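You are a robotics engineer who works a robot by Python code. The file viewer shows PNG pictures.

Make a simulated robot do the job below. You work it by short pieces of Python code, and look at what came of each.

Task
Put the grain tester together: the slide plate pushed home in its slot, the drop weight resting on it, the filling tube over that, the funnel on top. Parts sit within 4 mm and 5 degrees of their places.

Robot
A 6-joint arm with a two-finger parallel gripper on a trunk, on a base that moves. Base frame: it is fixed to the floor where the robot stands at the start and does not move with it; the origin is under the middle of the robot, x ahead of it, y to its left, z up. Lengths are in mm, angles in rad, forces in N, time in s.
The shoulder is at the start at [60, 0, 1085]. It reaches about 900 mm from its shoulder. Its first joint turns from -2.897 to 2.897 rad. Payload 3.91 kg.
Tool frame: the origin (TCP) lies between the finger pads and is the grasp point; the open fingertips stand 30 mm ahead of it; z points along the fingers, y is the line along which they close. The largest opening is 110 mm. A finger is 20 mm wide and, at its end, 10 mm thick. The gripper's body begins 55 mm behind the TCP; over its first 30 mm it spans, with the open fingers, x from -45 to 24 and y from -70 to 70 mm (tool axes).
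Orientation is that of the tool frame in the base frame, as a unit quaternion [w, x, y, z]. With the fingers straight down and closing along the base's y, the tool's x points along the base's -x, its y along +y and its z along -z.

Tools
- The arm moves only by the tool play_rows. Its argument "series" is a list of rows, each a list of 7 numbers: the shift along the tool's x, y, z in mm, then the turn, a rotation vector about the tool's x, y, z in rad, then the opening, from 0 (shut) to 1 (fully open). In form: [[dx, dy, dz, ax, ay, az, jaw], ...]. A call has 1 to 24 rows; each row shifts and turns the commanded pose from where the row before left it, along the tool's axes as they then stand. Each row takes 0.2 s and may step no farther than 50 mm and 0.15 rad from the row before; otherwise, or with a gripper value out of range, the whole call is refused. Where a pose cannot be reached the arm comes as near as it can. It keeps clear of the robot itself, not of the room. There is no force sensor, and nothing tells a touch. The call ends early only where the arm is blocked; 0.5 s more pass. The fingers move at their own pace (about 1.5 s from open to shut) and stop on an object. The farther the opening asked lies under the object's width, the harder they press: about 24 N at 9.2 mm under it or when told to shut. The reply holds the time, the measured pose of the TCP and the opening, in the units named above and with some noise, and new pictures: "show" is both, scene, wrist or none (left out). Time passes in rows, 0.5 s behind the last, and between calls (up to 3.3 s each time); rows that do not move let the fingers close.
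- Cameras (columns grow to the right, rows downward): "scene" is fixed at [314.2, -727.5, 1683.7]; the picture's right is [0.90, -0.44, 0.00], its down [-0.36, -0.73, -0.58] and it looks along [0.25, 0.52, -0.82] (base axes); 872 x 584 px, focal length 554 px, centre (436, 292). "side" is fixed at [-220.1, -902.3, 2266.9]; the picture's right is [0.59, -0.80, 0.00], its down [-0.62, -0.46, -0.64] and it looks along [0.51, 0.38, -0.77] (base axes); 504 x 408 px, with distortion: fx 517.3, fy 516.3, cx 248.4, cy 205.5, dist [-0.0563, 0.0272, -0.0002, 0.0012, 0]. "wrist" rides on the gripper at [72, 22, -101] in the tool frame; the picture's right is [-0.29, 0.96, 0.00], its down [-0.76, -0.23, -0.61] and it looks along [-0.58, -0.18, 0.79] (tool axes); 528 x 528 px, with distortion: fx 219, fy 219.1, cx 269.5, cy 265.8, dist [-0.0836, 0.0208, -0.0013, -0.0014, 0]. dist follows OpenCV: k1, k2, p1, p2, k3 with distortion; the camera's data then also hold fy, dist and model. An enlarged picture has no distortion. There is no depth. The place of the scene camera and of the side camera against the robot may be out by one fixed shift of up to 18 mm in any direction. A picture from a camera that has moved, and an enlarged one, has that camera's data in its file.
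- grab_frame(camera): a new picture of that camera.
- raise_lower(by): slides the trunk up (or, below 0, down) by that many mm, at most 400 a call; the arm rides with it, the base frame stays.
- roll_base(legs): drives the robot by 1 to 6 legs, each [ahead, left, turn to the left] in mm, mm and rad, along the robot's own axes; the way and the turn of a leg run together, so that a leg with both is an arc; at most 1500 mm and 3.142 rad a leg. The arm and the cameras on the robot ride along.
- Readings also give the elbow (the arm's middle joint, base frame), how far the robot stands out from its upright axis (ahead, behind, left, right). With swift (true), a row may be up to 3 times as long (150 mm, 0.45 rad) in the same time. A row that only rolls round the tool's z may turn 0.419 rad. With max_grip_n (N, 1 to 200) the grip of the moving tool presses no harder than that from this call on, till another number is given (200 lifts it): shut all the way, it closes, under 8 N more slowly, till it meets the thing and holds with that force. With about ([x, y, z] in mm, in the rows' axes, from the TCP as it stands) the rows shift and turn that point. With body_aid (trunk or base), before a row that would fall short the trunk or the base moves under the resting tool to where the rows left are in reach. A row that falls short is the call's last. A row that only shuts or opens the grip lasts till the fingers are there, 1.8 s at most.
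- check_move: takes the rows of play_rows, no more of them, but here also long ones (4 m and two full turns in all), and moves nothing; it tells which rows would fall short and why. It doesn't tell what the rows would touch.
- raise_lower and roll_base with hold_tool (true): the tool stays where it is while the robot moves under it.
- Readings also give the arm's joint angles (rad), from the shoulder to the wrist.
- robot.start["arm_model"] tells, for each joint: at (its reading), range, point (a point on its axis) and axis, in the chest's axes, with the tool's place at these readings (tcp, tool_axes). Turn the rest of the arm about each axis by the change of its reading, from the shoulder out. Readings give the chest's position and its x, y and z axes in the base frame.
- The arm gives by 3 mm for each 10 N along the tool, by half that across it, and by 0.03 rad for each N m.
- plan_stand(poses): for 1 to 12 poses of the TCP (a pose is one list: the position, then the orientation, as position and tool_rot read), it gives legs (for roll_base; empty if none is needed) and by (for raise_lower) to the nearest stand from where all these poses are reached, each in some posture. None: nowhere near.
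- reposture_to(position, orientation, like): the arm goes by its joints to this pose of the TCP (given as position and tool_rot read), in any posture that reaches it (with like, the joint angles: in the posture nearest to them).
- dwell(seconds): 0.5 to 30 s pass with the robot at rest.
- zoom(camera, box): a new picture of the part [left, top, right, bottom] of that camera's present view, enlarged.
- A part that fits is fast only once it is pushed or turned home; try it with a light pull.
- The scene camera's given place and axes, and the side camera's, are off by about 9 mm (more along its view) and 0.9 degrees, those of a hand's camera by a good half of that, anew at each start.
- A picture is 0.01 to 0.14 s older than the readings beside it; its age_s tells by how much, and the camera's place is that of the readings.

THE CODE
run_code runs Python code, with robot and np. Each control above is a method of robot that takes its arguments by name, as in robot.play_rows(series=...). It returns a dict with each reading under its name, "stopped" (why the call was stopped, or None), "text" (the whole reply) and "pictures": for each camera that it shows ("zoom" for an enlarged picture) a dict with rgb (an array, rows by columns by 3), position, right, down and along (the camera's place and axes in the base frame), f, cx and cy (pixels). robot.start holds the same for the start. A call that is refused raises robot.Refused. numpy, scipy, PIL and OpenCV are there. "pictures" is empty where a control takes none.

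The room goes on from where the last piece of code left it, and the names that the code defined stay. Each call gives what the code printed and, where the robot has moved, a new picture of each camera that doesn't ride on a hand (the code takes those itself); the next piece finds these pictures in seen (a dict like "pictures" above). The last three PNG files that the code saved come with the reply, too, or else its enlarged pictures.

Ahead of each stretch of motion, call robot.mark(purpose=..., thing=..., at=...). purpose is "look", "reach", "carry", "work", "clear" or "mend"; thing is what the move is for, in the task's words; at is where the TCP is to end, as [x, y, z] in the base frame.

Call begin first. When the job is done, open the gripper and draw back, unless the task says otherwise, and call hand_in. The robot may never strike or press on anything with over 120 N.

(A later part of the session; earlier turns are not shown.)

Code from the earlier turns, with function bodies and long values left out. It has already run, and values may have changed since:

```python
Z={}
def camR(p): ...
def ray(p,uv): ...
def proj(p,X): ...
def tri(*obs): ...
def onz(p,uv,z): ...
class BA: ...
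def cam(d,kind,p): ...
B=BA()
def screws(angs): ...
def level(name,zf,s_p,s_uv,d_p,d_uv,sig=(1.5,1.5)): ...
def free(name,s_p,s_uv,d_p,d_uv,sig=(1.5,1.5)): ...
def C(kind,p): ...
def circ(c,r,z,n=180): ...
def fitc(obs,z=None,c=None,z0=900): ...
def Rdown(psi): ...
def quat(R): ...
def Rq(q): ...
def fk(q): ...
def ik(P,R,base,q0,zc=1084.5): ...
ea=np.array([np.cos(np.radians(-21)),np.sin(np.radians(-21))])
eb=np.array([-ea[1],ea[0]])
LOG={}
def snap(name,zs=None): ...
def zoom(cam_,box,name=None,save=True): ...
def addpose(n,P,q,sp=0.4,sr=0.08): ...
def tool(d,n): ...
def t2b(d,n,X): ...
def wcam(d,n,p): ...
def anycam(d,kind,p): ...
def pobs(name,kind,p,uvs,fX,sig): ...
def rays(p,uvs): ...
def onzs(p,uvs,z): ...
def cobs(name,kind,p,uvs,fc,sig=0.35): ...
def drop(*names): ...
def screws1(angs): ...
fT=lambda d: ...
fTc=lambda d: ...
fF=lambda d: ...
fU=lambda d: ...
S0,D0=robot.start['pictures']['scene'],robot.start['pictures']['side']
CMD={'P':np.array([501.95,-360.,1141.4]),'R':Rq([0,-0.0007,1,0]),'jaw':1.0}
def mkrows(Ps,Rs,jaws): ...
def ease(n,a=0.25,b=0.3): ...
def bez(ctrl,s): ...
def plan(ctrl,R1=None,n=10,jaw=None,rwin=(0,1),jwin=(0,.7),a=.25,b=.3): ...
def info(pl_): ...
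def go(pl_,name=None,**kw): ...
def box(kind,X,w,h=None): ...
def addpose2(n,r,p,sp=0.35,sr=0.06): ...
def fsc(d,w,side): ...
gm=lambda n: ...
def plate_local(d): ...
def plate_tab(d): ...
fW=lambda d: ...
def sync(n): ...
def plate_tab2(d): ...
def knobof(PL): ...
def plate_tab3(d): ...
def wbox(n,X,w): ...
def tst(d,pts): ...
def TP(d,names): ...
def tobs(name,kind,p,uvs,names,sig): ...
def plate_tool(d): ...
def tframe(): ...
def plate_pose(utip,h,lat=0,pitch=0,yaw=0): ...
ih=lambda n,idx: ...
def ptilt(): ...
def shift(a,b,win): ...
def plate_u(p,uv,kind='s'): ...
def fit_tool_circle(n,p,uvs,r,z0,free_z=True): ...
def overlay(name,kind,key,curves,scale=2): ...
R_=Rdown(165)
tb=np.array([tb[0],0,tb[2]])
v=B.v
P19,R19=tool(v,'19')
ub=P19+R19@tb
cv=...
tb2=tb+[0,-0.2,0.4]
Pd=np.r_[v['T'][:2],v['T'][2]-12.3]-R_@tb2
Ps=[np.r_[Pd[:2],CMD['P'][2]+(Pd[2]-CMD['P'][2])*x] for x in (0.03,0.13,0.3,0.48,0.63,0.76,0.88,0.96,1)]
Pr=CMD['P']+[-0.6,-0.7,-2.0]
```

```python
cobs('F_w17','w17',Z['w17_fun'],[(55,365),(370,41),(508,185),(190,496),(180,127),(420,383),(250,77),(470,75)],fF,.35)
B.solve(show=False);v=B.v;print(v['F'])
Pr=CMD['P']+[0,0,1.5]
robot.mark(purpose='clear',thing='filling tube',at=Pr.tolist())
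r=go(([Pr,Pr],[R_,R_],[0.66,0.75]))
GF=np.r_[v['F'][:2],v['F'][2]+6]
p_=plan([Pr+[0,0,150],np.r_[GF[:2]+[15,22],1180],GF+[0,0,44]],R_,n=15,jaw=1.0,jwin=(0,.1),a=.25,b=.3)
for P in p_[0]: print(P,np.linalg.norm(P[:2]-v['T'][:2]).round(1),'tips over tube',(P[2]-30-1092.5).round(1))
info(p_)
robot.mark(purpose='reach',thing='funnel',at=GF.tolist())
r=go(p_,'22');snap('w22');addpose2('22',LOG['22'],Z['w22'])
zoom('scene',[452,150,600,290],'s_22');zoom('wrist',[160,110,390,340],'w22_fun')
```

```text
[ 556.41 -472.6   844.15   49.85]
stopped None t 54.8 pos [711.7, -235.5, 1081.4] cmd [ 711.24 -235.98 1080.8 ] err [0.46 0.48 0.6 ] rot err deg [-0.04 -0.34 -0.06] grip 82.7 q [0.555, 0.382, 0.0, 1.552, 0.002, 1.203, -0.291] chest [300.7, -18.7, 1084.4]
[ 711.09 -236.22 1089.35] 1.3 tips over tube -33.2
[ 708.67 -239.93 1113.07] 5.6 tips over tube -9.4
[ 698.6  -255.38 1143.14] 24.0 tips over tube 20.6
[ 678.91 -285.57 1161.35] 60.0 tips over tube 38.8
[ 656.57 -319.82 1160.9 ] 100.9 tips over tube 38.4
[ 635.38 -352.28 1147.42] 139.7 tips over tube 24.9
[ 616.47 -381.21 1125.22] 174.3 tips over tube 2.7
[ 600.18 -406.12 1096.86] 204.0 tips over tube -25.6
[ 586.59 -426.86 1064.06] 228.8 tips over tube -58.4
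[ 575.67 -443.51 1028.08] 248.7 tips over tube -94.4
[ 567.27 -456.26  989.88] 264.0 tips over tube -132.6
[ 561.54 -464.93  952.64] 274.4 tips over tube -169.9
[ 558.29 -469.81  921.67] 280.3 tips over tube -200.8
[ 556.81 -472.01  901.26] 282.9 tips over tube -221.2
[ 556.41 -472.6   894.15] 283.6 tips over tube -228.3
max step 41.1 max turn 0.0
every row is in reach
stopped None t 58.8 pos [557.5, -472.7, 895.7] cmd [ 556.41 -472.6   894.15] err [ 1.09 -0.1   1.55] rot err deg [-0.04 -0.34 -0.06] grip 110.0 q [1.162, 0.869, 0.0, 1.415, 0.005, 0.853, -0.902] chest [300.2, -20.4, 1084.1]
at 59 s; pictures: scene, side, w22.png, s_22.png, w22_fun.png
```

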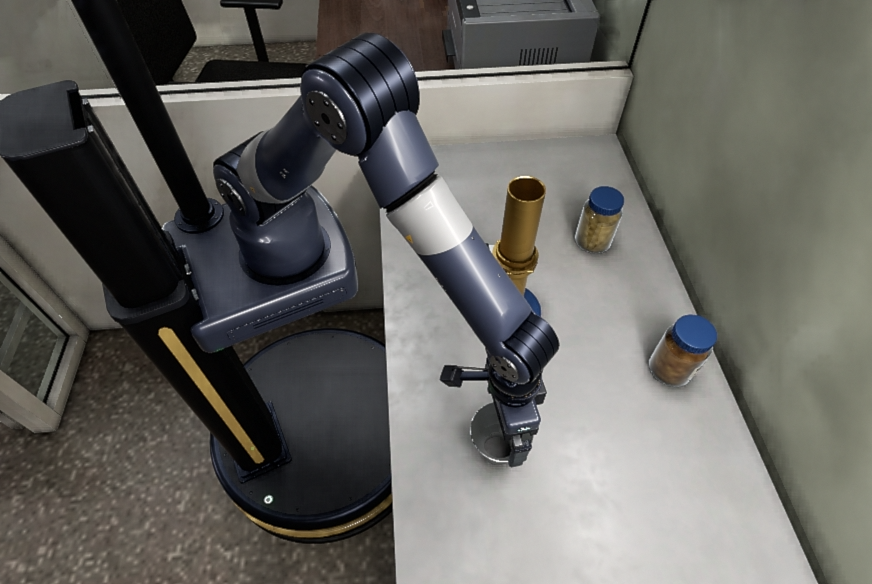

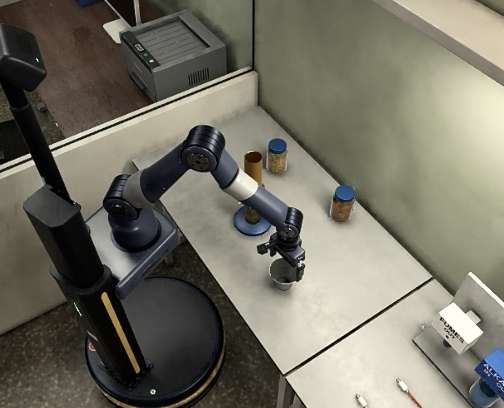

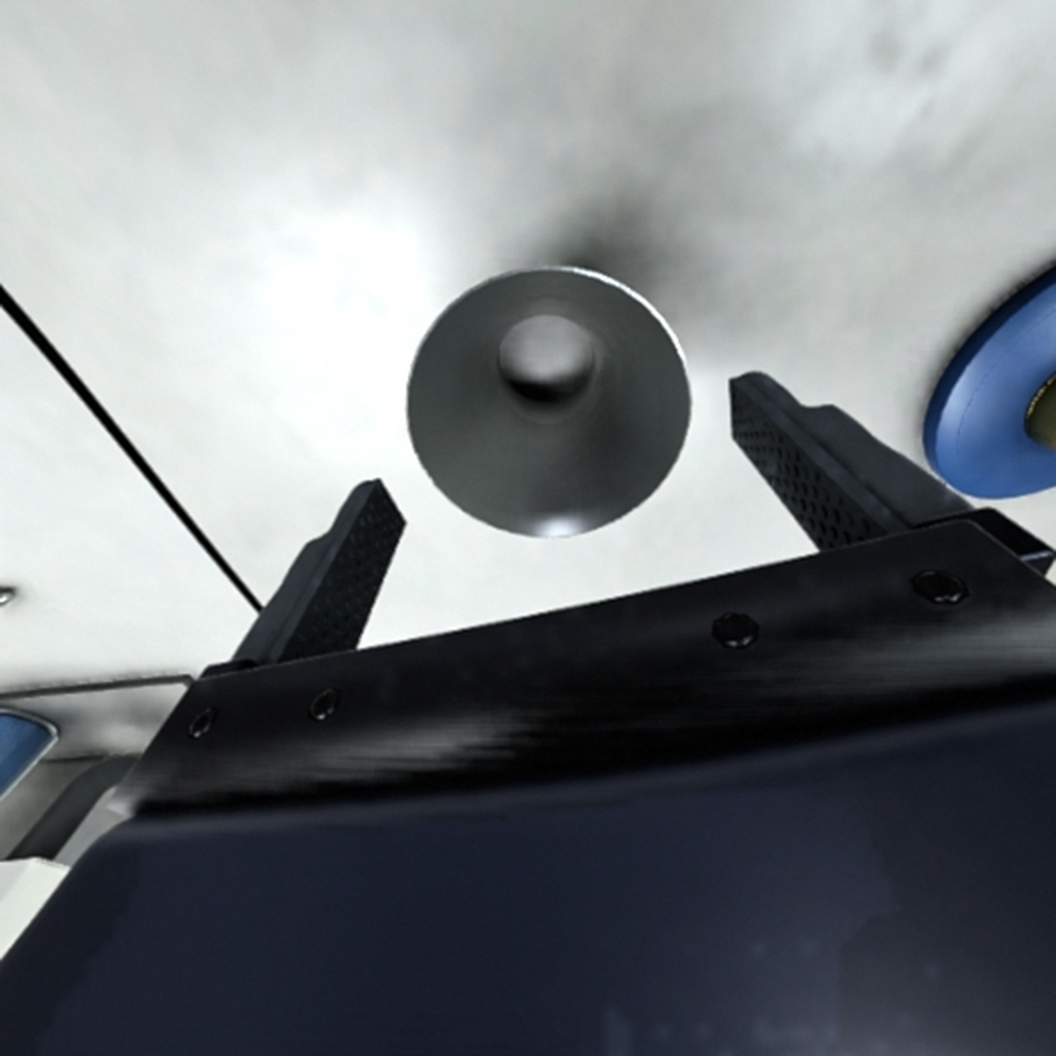

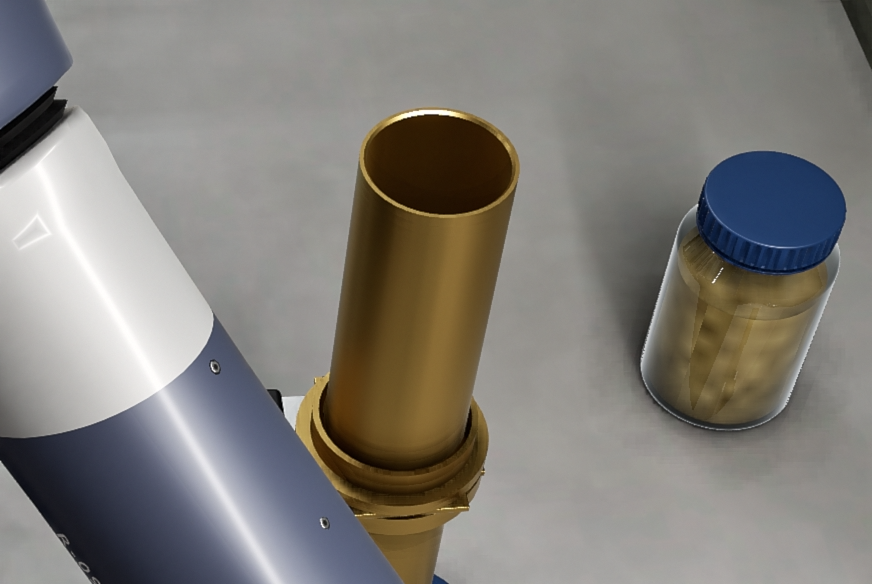

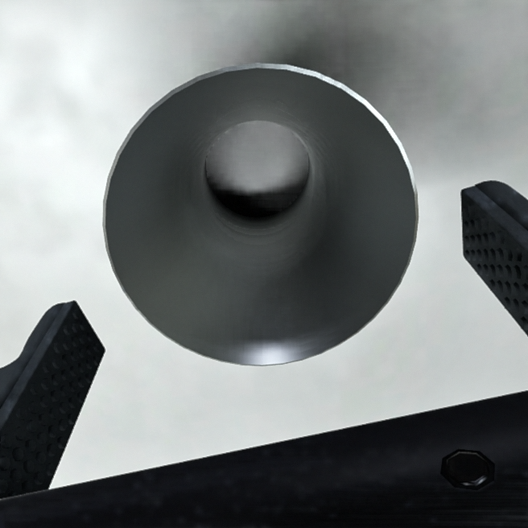

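```python
cobs('F_w22','w22',Z['w22_fun'],[(102,215),(262,62),(419,210),(265,366),(150,106),(375,108),(150,320),(375,319)],fF,.35)
B.solve(show=False);v=B.v;print(v['F'],v['P22'],{n:round(float(np.sqrt(np.mean(np.square(f(v))))),1) for n,f in B.res[-2:]})
zoom('scene',[497,168,557,208],'s_22b');zoom('side',[236,146,271,174],'d_22b')
overlay('o1','w7','w7_fun',[(circ(v['F'],26.3,v['zt'][0],60),(255,0,0)),(circ(v['F'],29.2,v['zt'][0]+10,60),(0,255,0)),(circ(v['F'],29.2,v['zt'][0]+35,60),(0,255,255))])
```

```text
[ 556.35 -472.53  844.2    49.87] [ 557.67 -472.75  895.31] {'F_w17': 1.5, 'F_w22': 1.1}
at 59 s; pictures: s_22b.png, d_22b.png, o1.png
```

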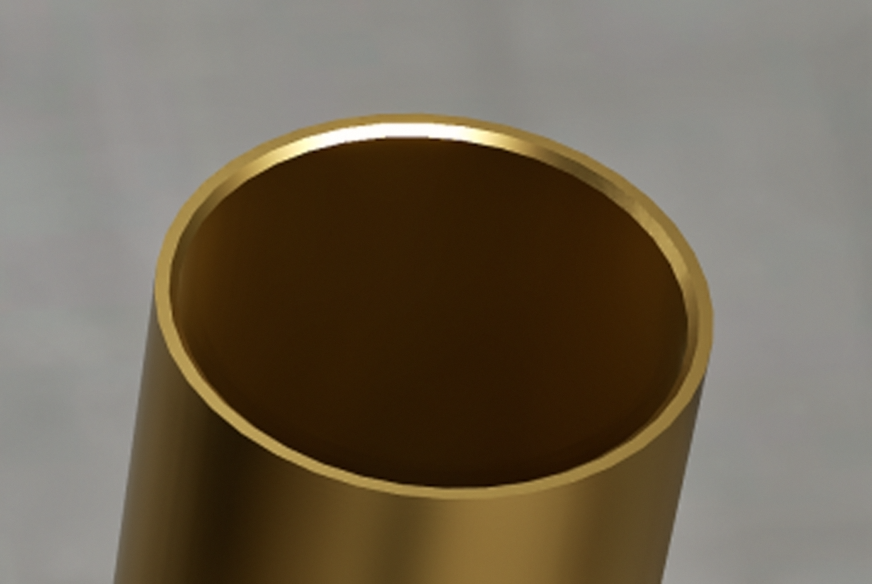

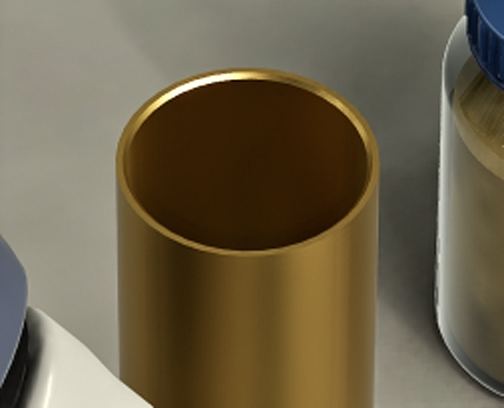

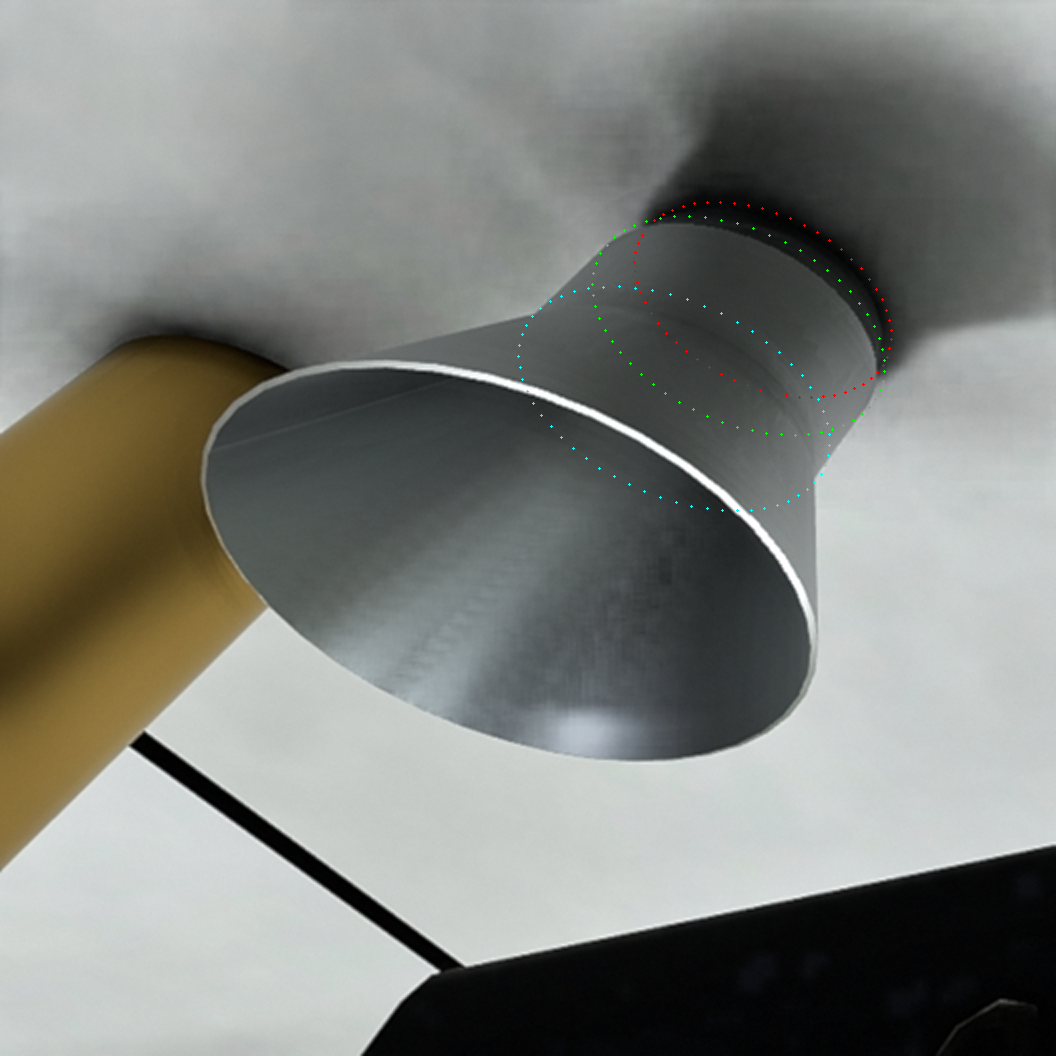

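```python
obs=[(C('s',Z['s_22b']),[(155,285),(410,113),(714,325),(460,499),(230,162),(620,172),(250,438),(640,446)]),(C('d',Z['d_22b']),[(116,162),(245,68),(380,165),(248,256)])]
print('tube mouth',fitc(obs,z0=1092),fitc(obs,z=1092.3),v['T'])
sync('22');GF=np.r_[v['F'][:2],v['F'][2]+6]
robot.mark(purpose='reach',thing='funnel',at=GF.tolist())
Ps,Rs,js=plan([np.r_[GF[:2],880],GF],R_,n=5,rwin=(0,.6),a=.3,b=.6)
r=go((list(Ps)+[Ps[-1]],Rs+[Rs[-1]],list(js)+[0.0]),'23');snap('w23');addpose2('23',LOG['23'],Z['w23'])
zoom('wrist',[150,100,400,350],'w23_fun');zoom('scene',box('s',GF-[0,0,20],140),'s_23')
```

```text
tube mouth (array([ 712.49, -235.66,   28.9 , 1092.49]), np.float64(0.32)) (array([ 712.63, -235.51,   28.91, 1092.3 ]), np.float64(0.32)) [ 712.21 -235.59  954.28   33.98]
stopped None t 61.1 pos [555.9, -473.1, 848.1] cmd [ 556.35 -472.53  850.2 ] err [-0.45 -0.57 -2.1 ] rot err deg [ 0.21 -0.14  0.07] grip 95.6 q [1.166, 0.967, 0.0, 1.408, 0.005, 0.768, -0.908] chest [300.2, -20.5, 1084.1]
at 61 s; pictures: scene, side, w23.png, w23_fun.png, s_23.png
```

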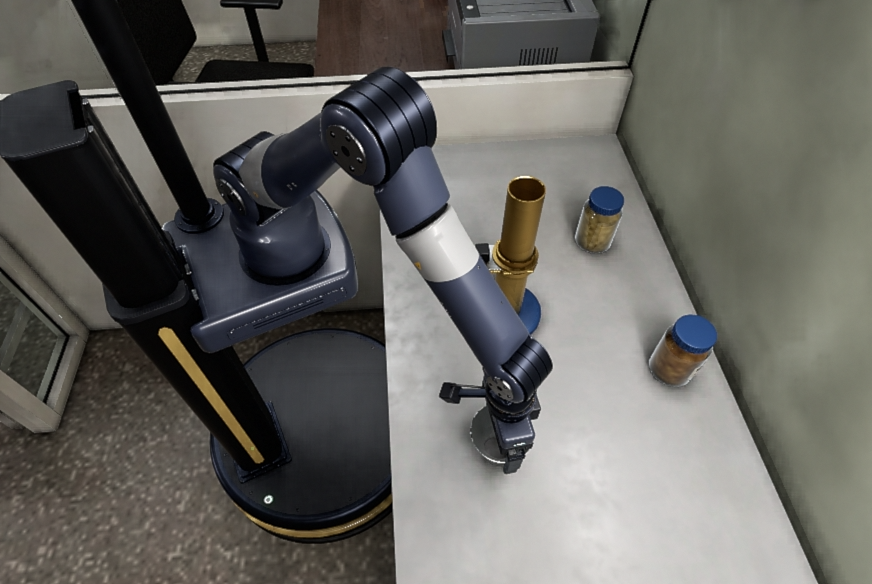

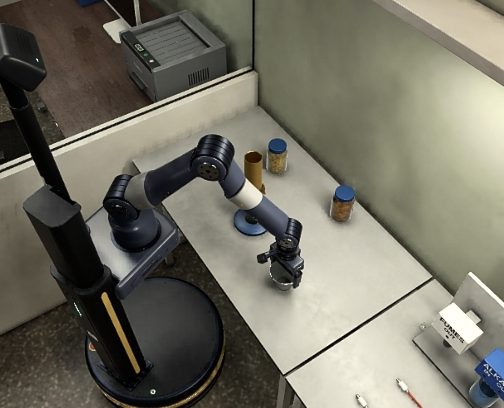

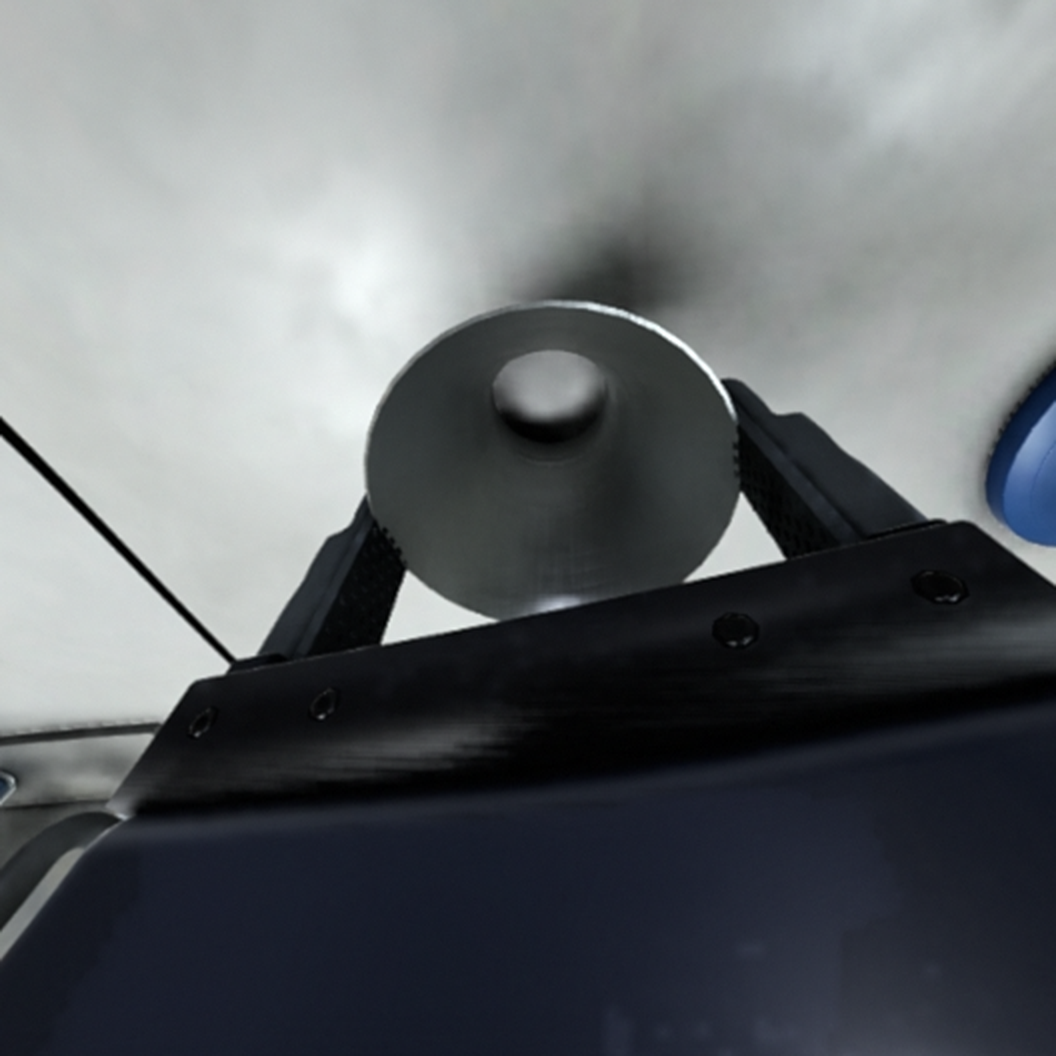

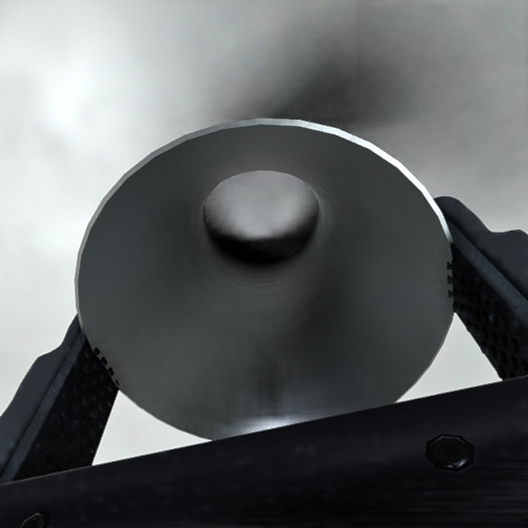

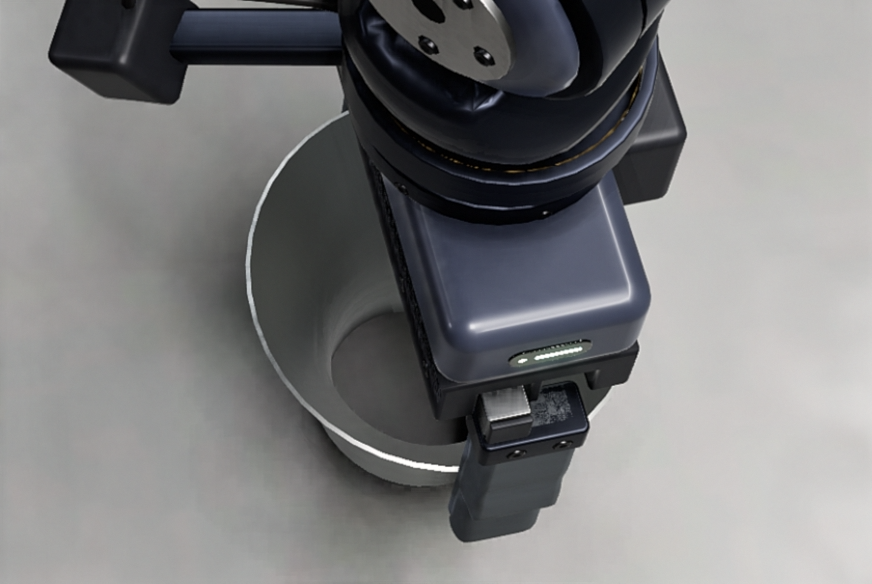

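```python
P23,R23=tool(v,'23');fb=R23.T@(np.r_[v['F'][:2],v['zt'][0]]-P23);print('bottom in tool',fb)
print(fit_tool_circle('23',Z['w23_fun'],[(75,280),(275,118),(135,164),(415,175),(180,430),(430,369)],v['F'][3],4))
UM=np.array([712.55,-235.6,1092.4])
Pf=UM+[0,0,5.5]-R_@np.array([fb[0],0,fb[2]])
CMD['P']=(CMD['P']+P23)/2
p_=plan([CMD['P']+[0,0,260],np.r_[UM[:2]+[-35,-53],1320],Pf],R_,n=19,a=.25,b=.4)
for P in p_[0]: print(P,'r T',np.linalg.norm(P[:2]-UM[:2]).round(1),'bottom over mouth',(P[2]-fb[2]-UM[2]).round(1))
info(p_)
```

```text
bottom in tool [ 0.23  0.05 89.42]
(array([-0.36,  0.36,  4.33]), np.float64(0.25055606689483056))
[ 556.34 -472.71  855.44] r T 283.9 bottom over mouth -326.4
[ 556.67 -472.22  873.39] r T 283.4 bottom over mouth -308.4
[ 557.91 -470.34  901.04] r T 281.1 bottom over mouth -280.8
[ 560.68 -466.13  935.21] r T 276.1 bottom over mouth -246.6
[ 565.19 -459.28  971.88] r T 267.9 bottom over mouth -209.9
[ 571.22 -450.12 1007.96] r T 256.9 bottom over mouth -173.9
[ 578.72 -438.74 1043.12] r T 243.3 bottom over mouth -138.7
[ 587.65 -425.17 1077.15] r T 227.0 bottom over mouth -104.7
[ 598.03 -409.42 1109.8 ] r T 208.1 bottom over mouth -72.0
[ 609.9  -391.41 1140.74] r T 186.6 bottom over mouth -41.1
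[ 623.35 -371.01 1169.44] r T 162.1 bottom over mouth -12.4
[ 638.57 -347.92 1195.04] r T 134.5 bottom over mouth 13.2
[ 655.4  -322.41 1215.34] r T 103.9 bottom over mouth 33.5
[ 673.07 -295.64 1226.9 ] r T 71.9 bottom over mouth 45.1
[ 689.59 -270.63 1226.1 ] r T 41.9 bottom over mouth 44.3
[ 701.67 -252.39 1214.49] r T 20.0 bottom over mouth 32.7
[ 708.52 -242.06 1200.65] r T 7.6 bottom over mouth 18.8
[ 711.8  -237.11 1190.8 ] r T 1.7 bottom over mouth 9.0
[ 712.77 -235.66 1187.32] r T 0.2 bottom over mouth 5.5
max step 37.7 max turn 0.0
every row is in reach
at 61 s; pictures: scene, side
```

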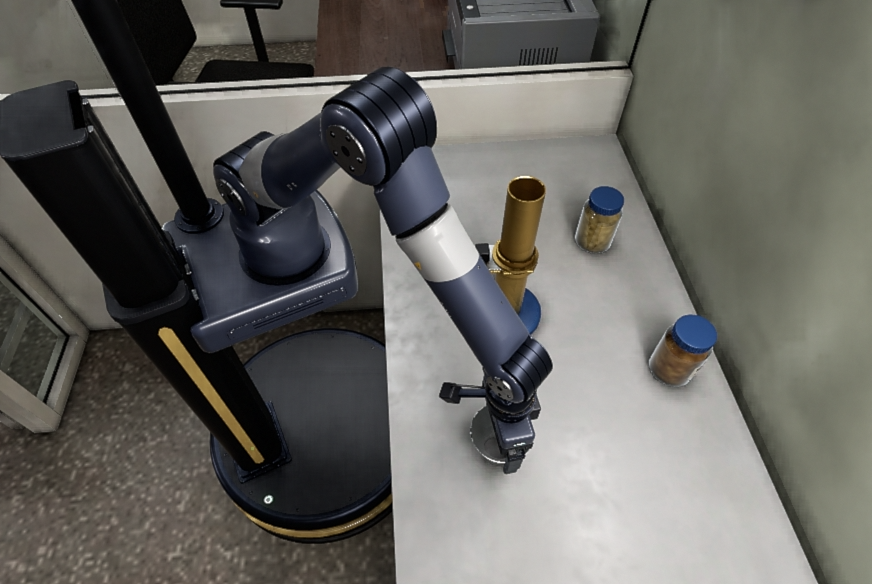

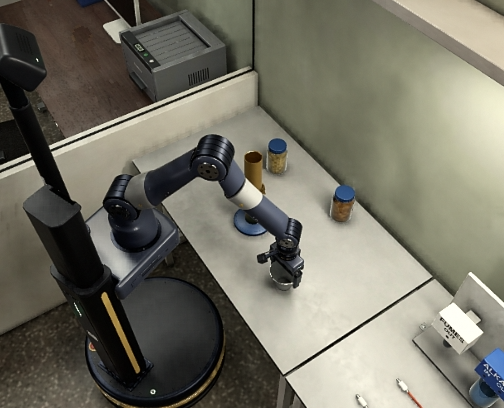

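```python
o_,d_=ray(C('d',D0),(470,30));aw=v['tc2']@ea;t_=(aw-o_[:2]@ea)/(d_[:2]@ea);zs=(o_+t_*d_)[2]
Xs=[onz(C('d',D0),u_,zs) for u_ in [(378,0),(503,86)]];print('wall a',aw,'shelf z',zs,[(round(X[:2]@ea),round(X[:2]@eb)) for X in Xs],'tester a,b',UM[:2]@ea,UM[:2]@eb)
assert min(X[:2]@ea for X in Xs)>UM[:2]@ea+130
Pf=Pf+[0,0,3.5]
p_=plan([CMD['P']+[0,0,260],np.r_[UM[:2]+[-35,-53],1320],Pf],R_,n=19,a=.25,b=.4)
robot.mark(purpose='carry',thing='funnel',at=(Pf-[0,0,21]).tolist())
r=go(p_,'24');snap('w24');addpose2('24',LOG['24'],Z['w24'])
zoom('scene',[465,95,615,225],'s_24');zoom('side',box('d',UM+[0,0,45],62),'d_24');zoom('wrist',[150,100,400,350],'w24_fun')
```

```text
wall a 1130.3595941127521 shelf z 1592.532031532931 [(1041, -87), (1025, -487)] tester a,b 749.6542218134538 35.40353396576296
stopped None t 66.0 pos [712.1, -234.4, 1191.2] cmd [ 712.77 -235.66 1190.82] err [-0.67  1.26  0.38] rot err deg [ 0.1  -0.13 -0.06] grip 95.6 q [0.552, 0.297, 0.0, 1.319, 0.002, 1.524, -0.288] chest [300.1, -18.5, 1084.4]
at 66 s; pictures: scene, side, s_24.png, d_24.png, w24_fun.png
```

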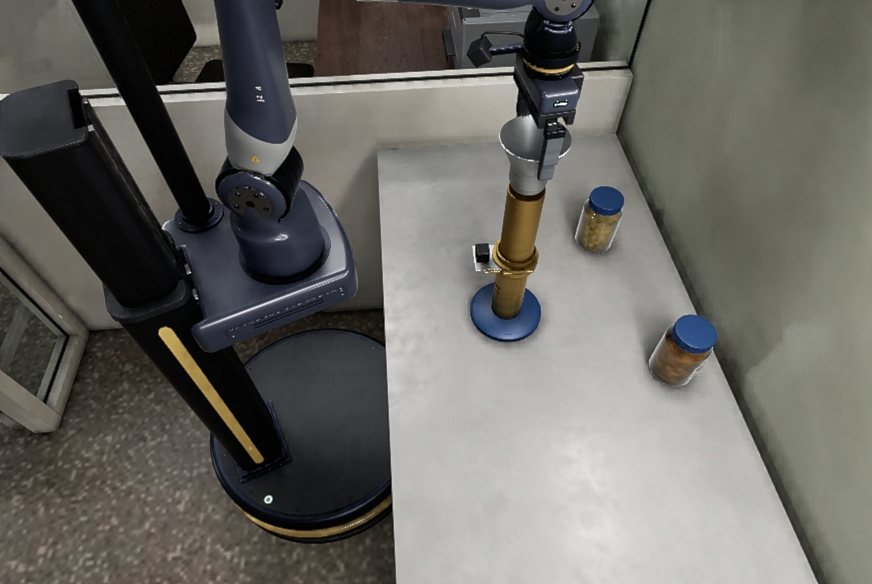

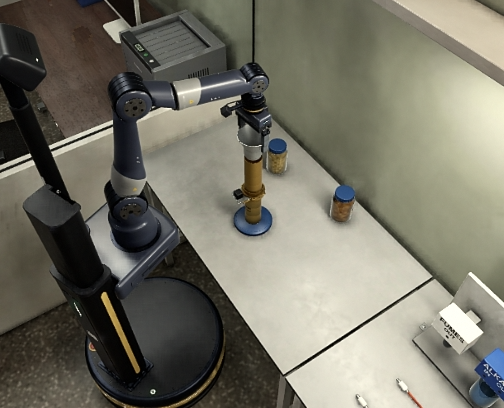

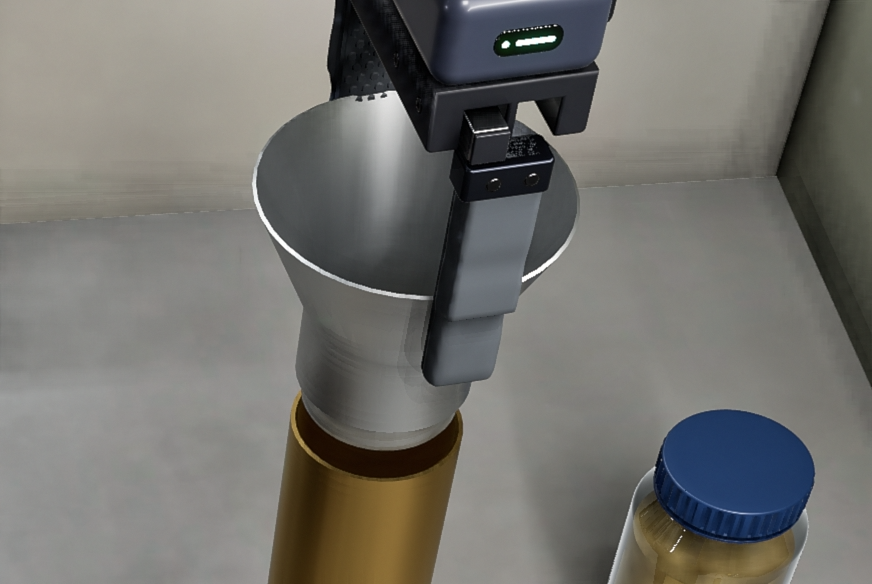

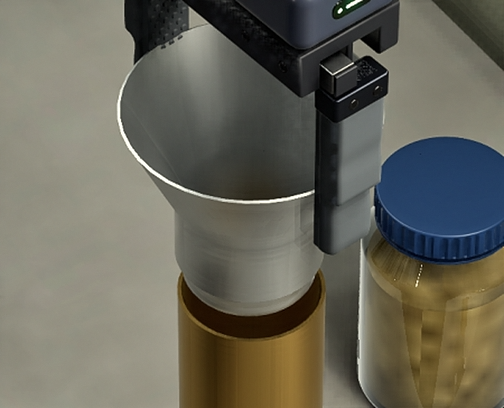

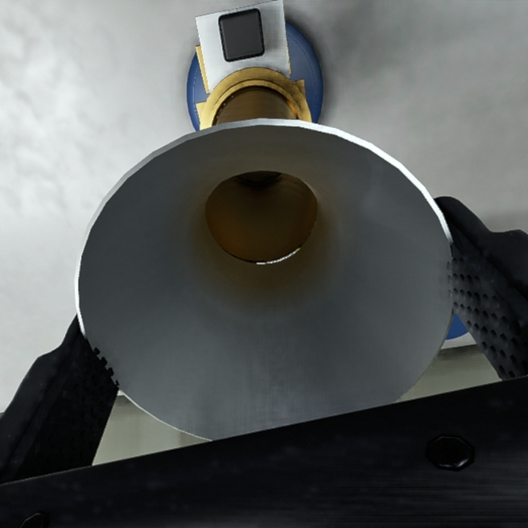

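```python
zoom('scene',[494,160,560,208],'s_24b',save=False);zoom('side',[236,140,271,170],'d_24b',save=False)
pobs('g24s','s',Z['s_24'],[(506,44),(494,184),(532,179.5)],lambda d:t2b(d,'24',[d['led']]+fsc(d,95.6,-1)),1.2)
tobs('H_w24','w24',Z['w24_fun'],[(196,104),(304,80)],'r1 r3',1.2)
B.solve(show=False);v=B.v
obs=[(C('s',Z['s_22b']),[(155,285),(410,113),(714,325),(460,499),(230,162),(620,172),(250,438),(640,446)]),(C('d',Z['d_22b']),[(116,162),(245,68),(380,165),(248,256)])]
x,e=fitc(obs,z0=1092);UM=x[[0,1,3]]
P24,R24=tool(v,'24');ub=P24+R24@[-0.1,0.2,89.4];print(P24,ub-UM,UM,v['T'])
print('in hand',shift(Z['w23_fun'],Z['w24_fun'],(70,200,130,330)))
cv=[(circ(ub,25,ub[2],90),(255,0,0)),(circ(ub,28.9,ub[2]+12,90),(0,255,255)),(circ(UM,28.9,UM[2],90),(0,255,0)),(circ(ub,49.85,ub[2]+85.3,120),(255,0,255))]
overlay('o2','s','s_24b',cv,1.5);overlay('o3','d','d_24b',cv,2);overlay('o1','s','s_24',cv,1.5)
```

```text
[ 712.34 -234.62 1191.08] [0.1  1.31 9.23] [ 712.52 -235.69 1092.45] [ 712.21 -235.61  954.26   33.98]
in hand [ 2.32 -0.94]
at 66 s; pictures: o2.png, o3.png, o1.png
```

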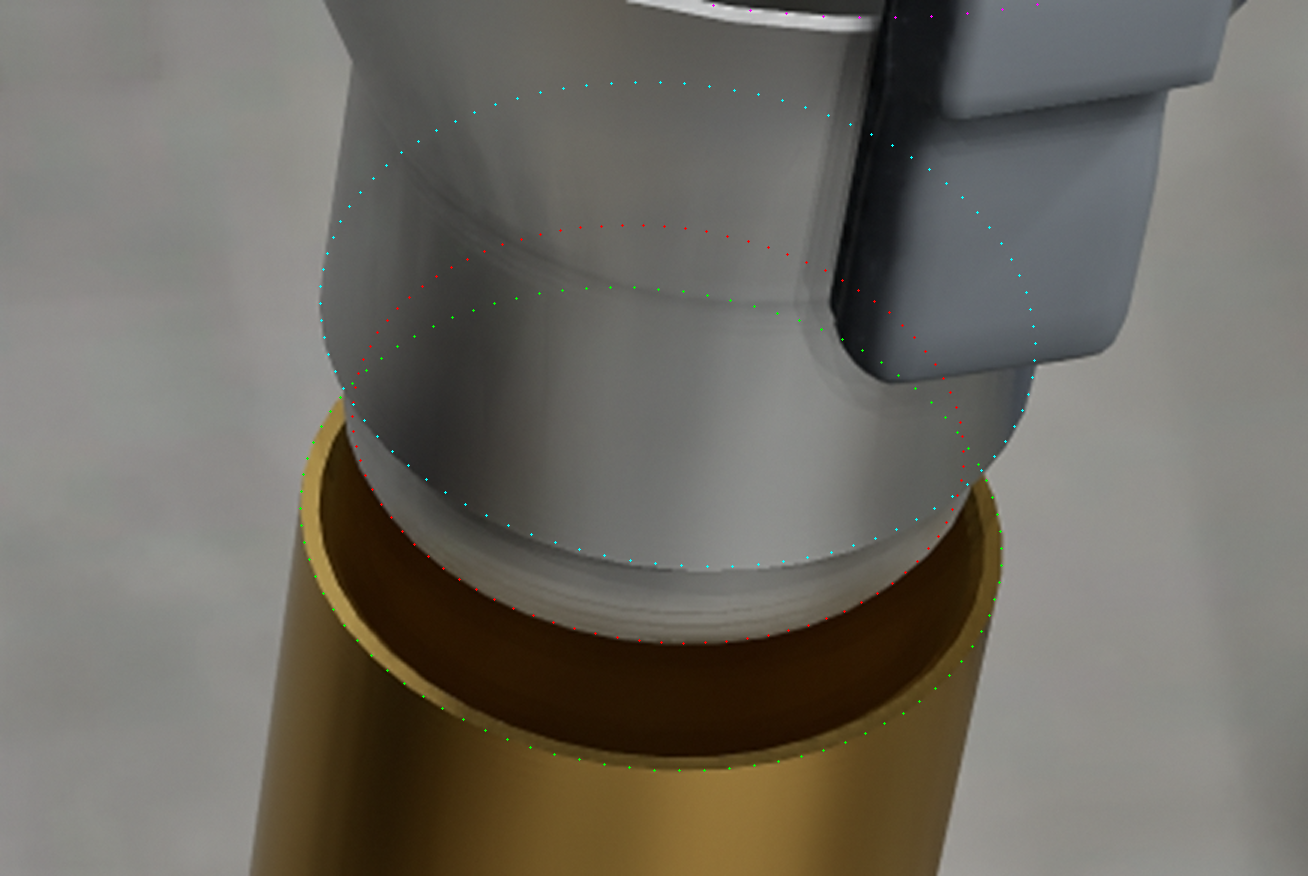

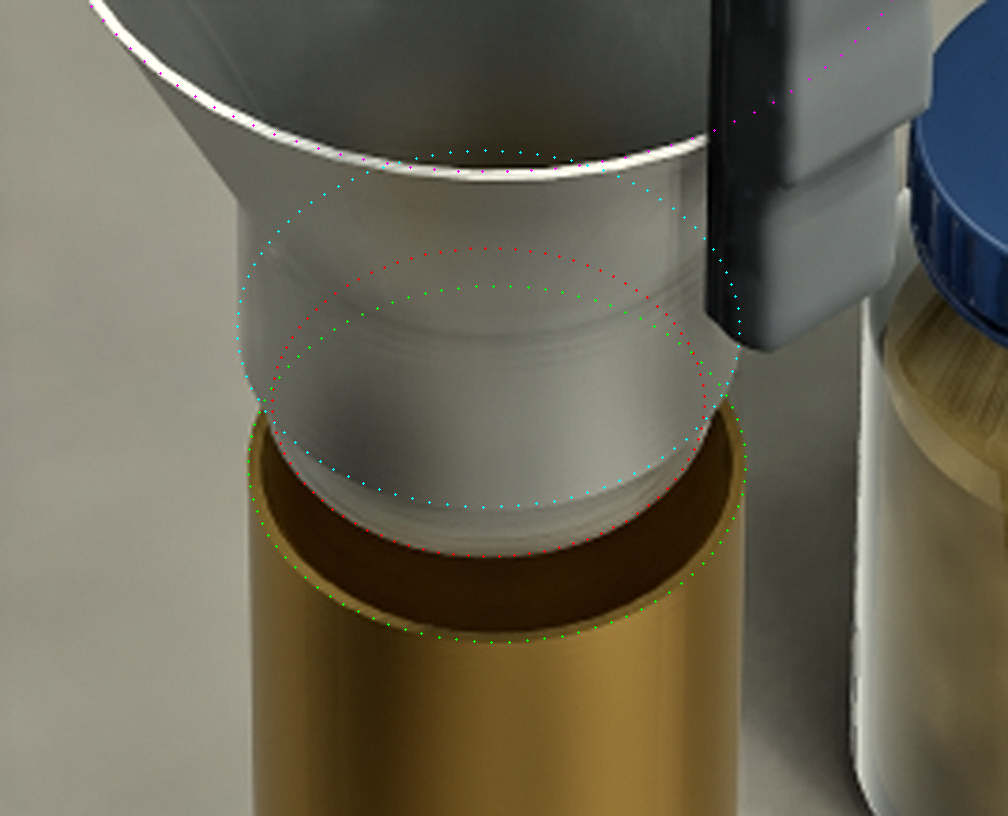

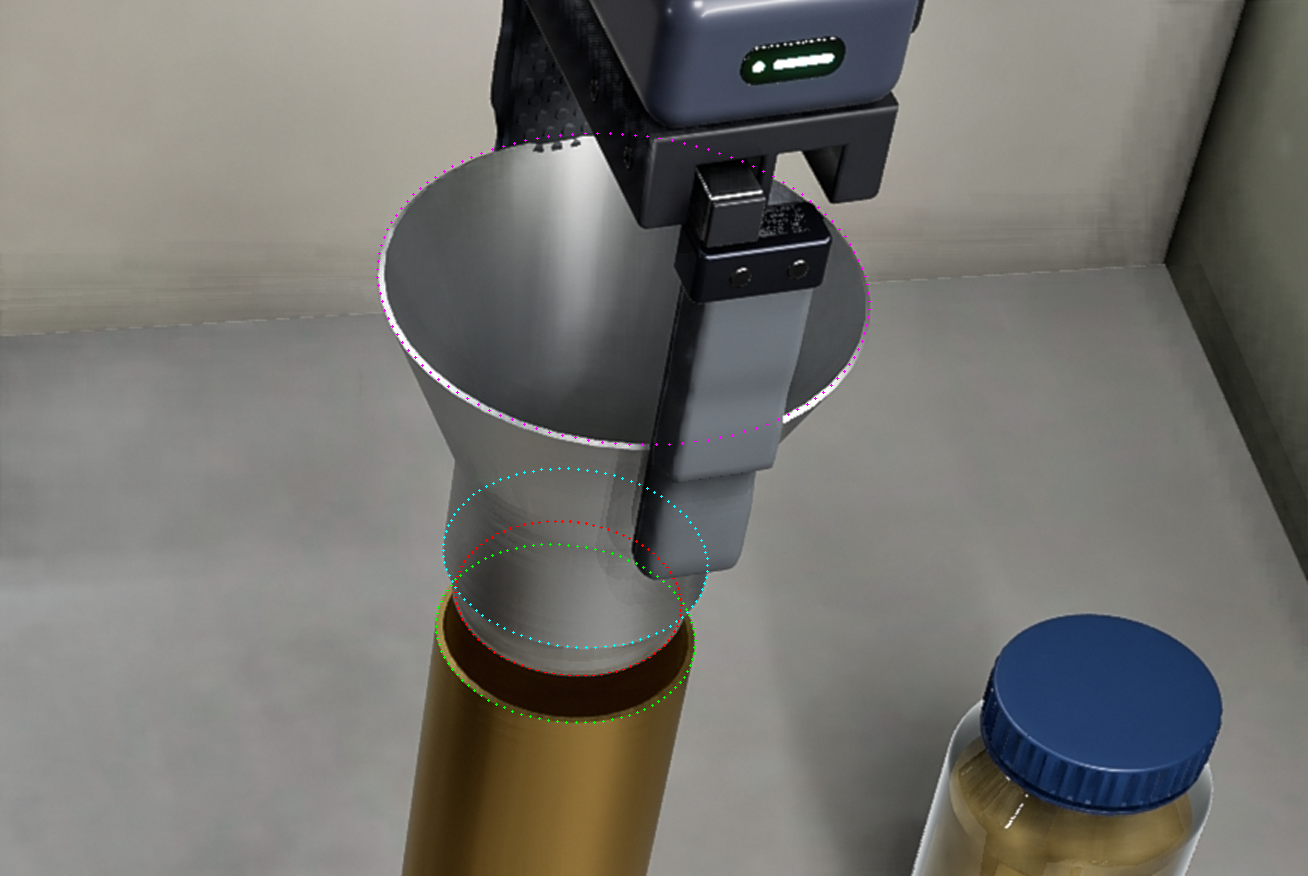

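```python
sync('24');Pd=CMD['P']+[-0.1,-1.2,-21.9];Rk=CMD['R']
robot.mark(purpose='carry',thing='funnel',at=Pd.tolist())
Ps=[np.r_[Pd[:2],CMD['P'][2]+(Pd[2]-CMD['P'][2])*x] for x in (0.12,0.33,0.55,0.76,0.92,1)]
r=go((Ps,[Rk]*6,[0]*6),'25');snap('w25');addpose2('25',LOG['25'],Z['w25'])
zoom('scene',[465,105,615,235],'s_25');zoom('side',box('d',UM+[0,0,35],62),'d_25');zoom('wrist',[150,100,400,350],'w25_fun')
```

```text
stopped None t 67.5 pos [711.8, -236.4, 1170.4] cmd [ 712.24 -235.82 1169.18] err [-0.44 -0.58  1.22] rot err deg [ 0.05 -0.05 -0.09] grip 95.6 q [0.557, 0.311, 0.0, 1.367, 0.002, 1.463, -0.293] chest [300.0, -18.3, 1084.5]
at 67 s; pictures: scene, side, s_25.png, d_25.png, w25_fun.png
```

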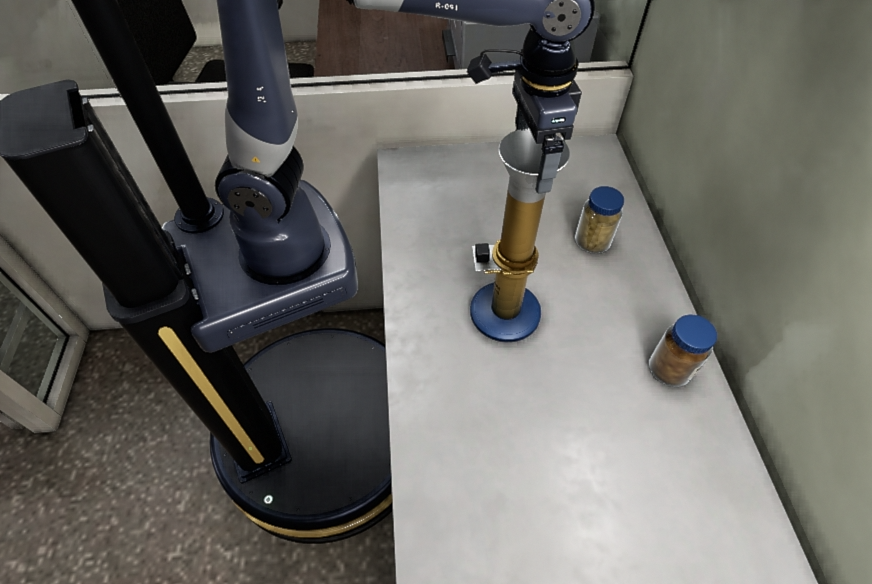

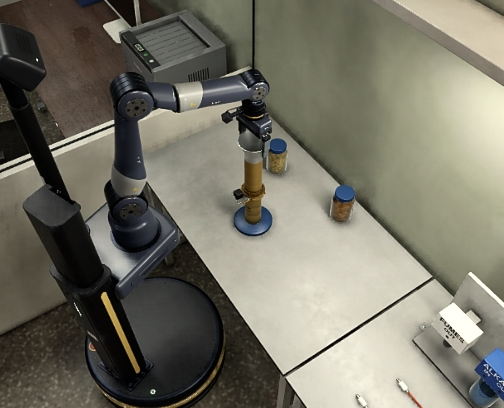

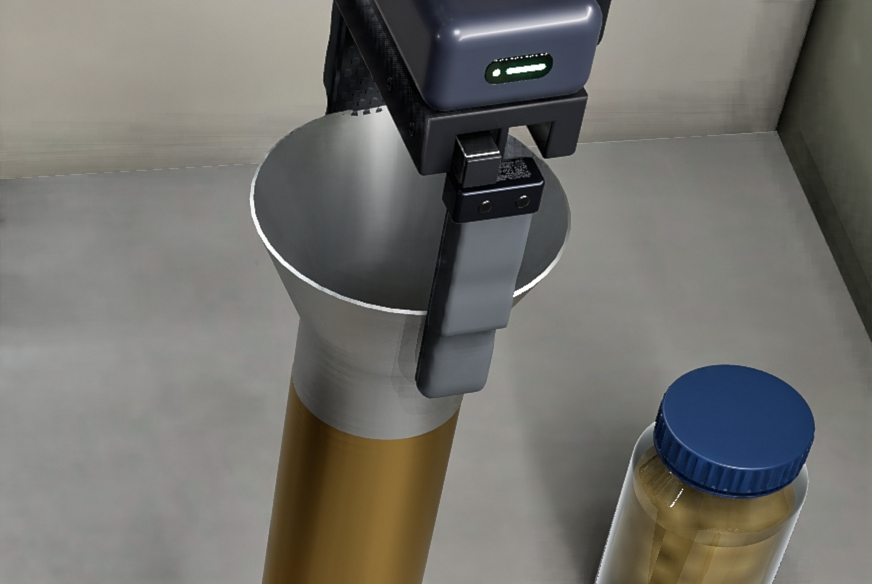

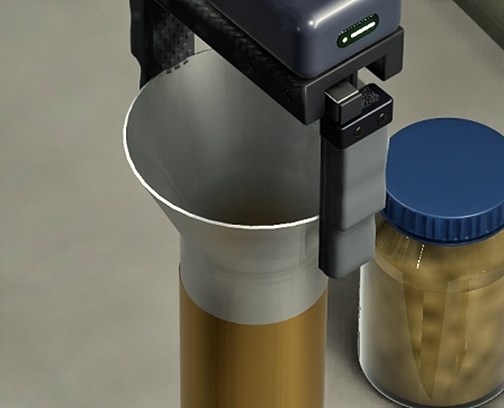

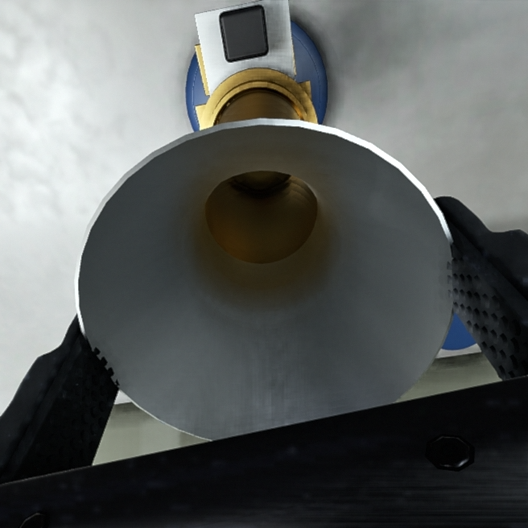

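```python
P_=CMD['P'].copy();End=P_+[-105,35,105]
robot.mark(purpose='clear',thing='funnel',at=End.tolist())
CMD['jaw']=1.0
Ps,Rs,js=plan([P_+[0,0,80],P_+[0,0,105],End],n=9,a=.35,b=.35);print(Ps-P_)
r=go(([P_]+list(Ps),[Rk]+Rs,[1.0]+list(js)),'26');snap('w26');addpose2('26',LOG['26'],Z['w26'])
zoom('scene',[440,120,610,350],'s_26');zoom('side',[205,125,305,245],'d_26');zoom('scene',[462,222,552,282],'s_26b')
```

```text
[[  -0.      0.      6.85]
 [  -0.17    0.06   25.73]
 [  -1.87    0.62   51.97]
 [ -10.05    3.35   78.13]
 [ -30.3    10.1    95.2 ]
 [ -55.74   18.58  102.08]
 [ -80.6    26.87  104.45]
 [ -98.5    32.83  104.97]
 [-105.     35.    105.  ]]
stopped None t 70.3 pos [608.2, -201.1, 1273.8] cmd [ 607.24 -200.82 1274.18] err [ 0.96 -0.28 -0.38] rot err deg [-0.08 -0.14 -0.09] grip 109.7 q [0.635, 0.003, 0.0, 1.389, 0.002, 1.747, -0.372] chest [299.7, -18.3, 1084.4]
at 70 s; pictures: scene, side, s_26.png, d_26.png, s_26b.png
```

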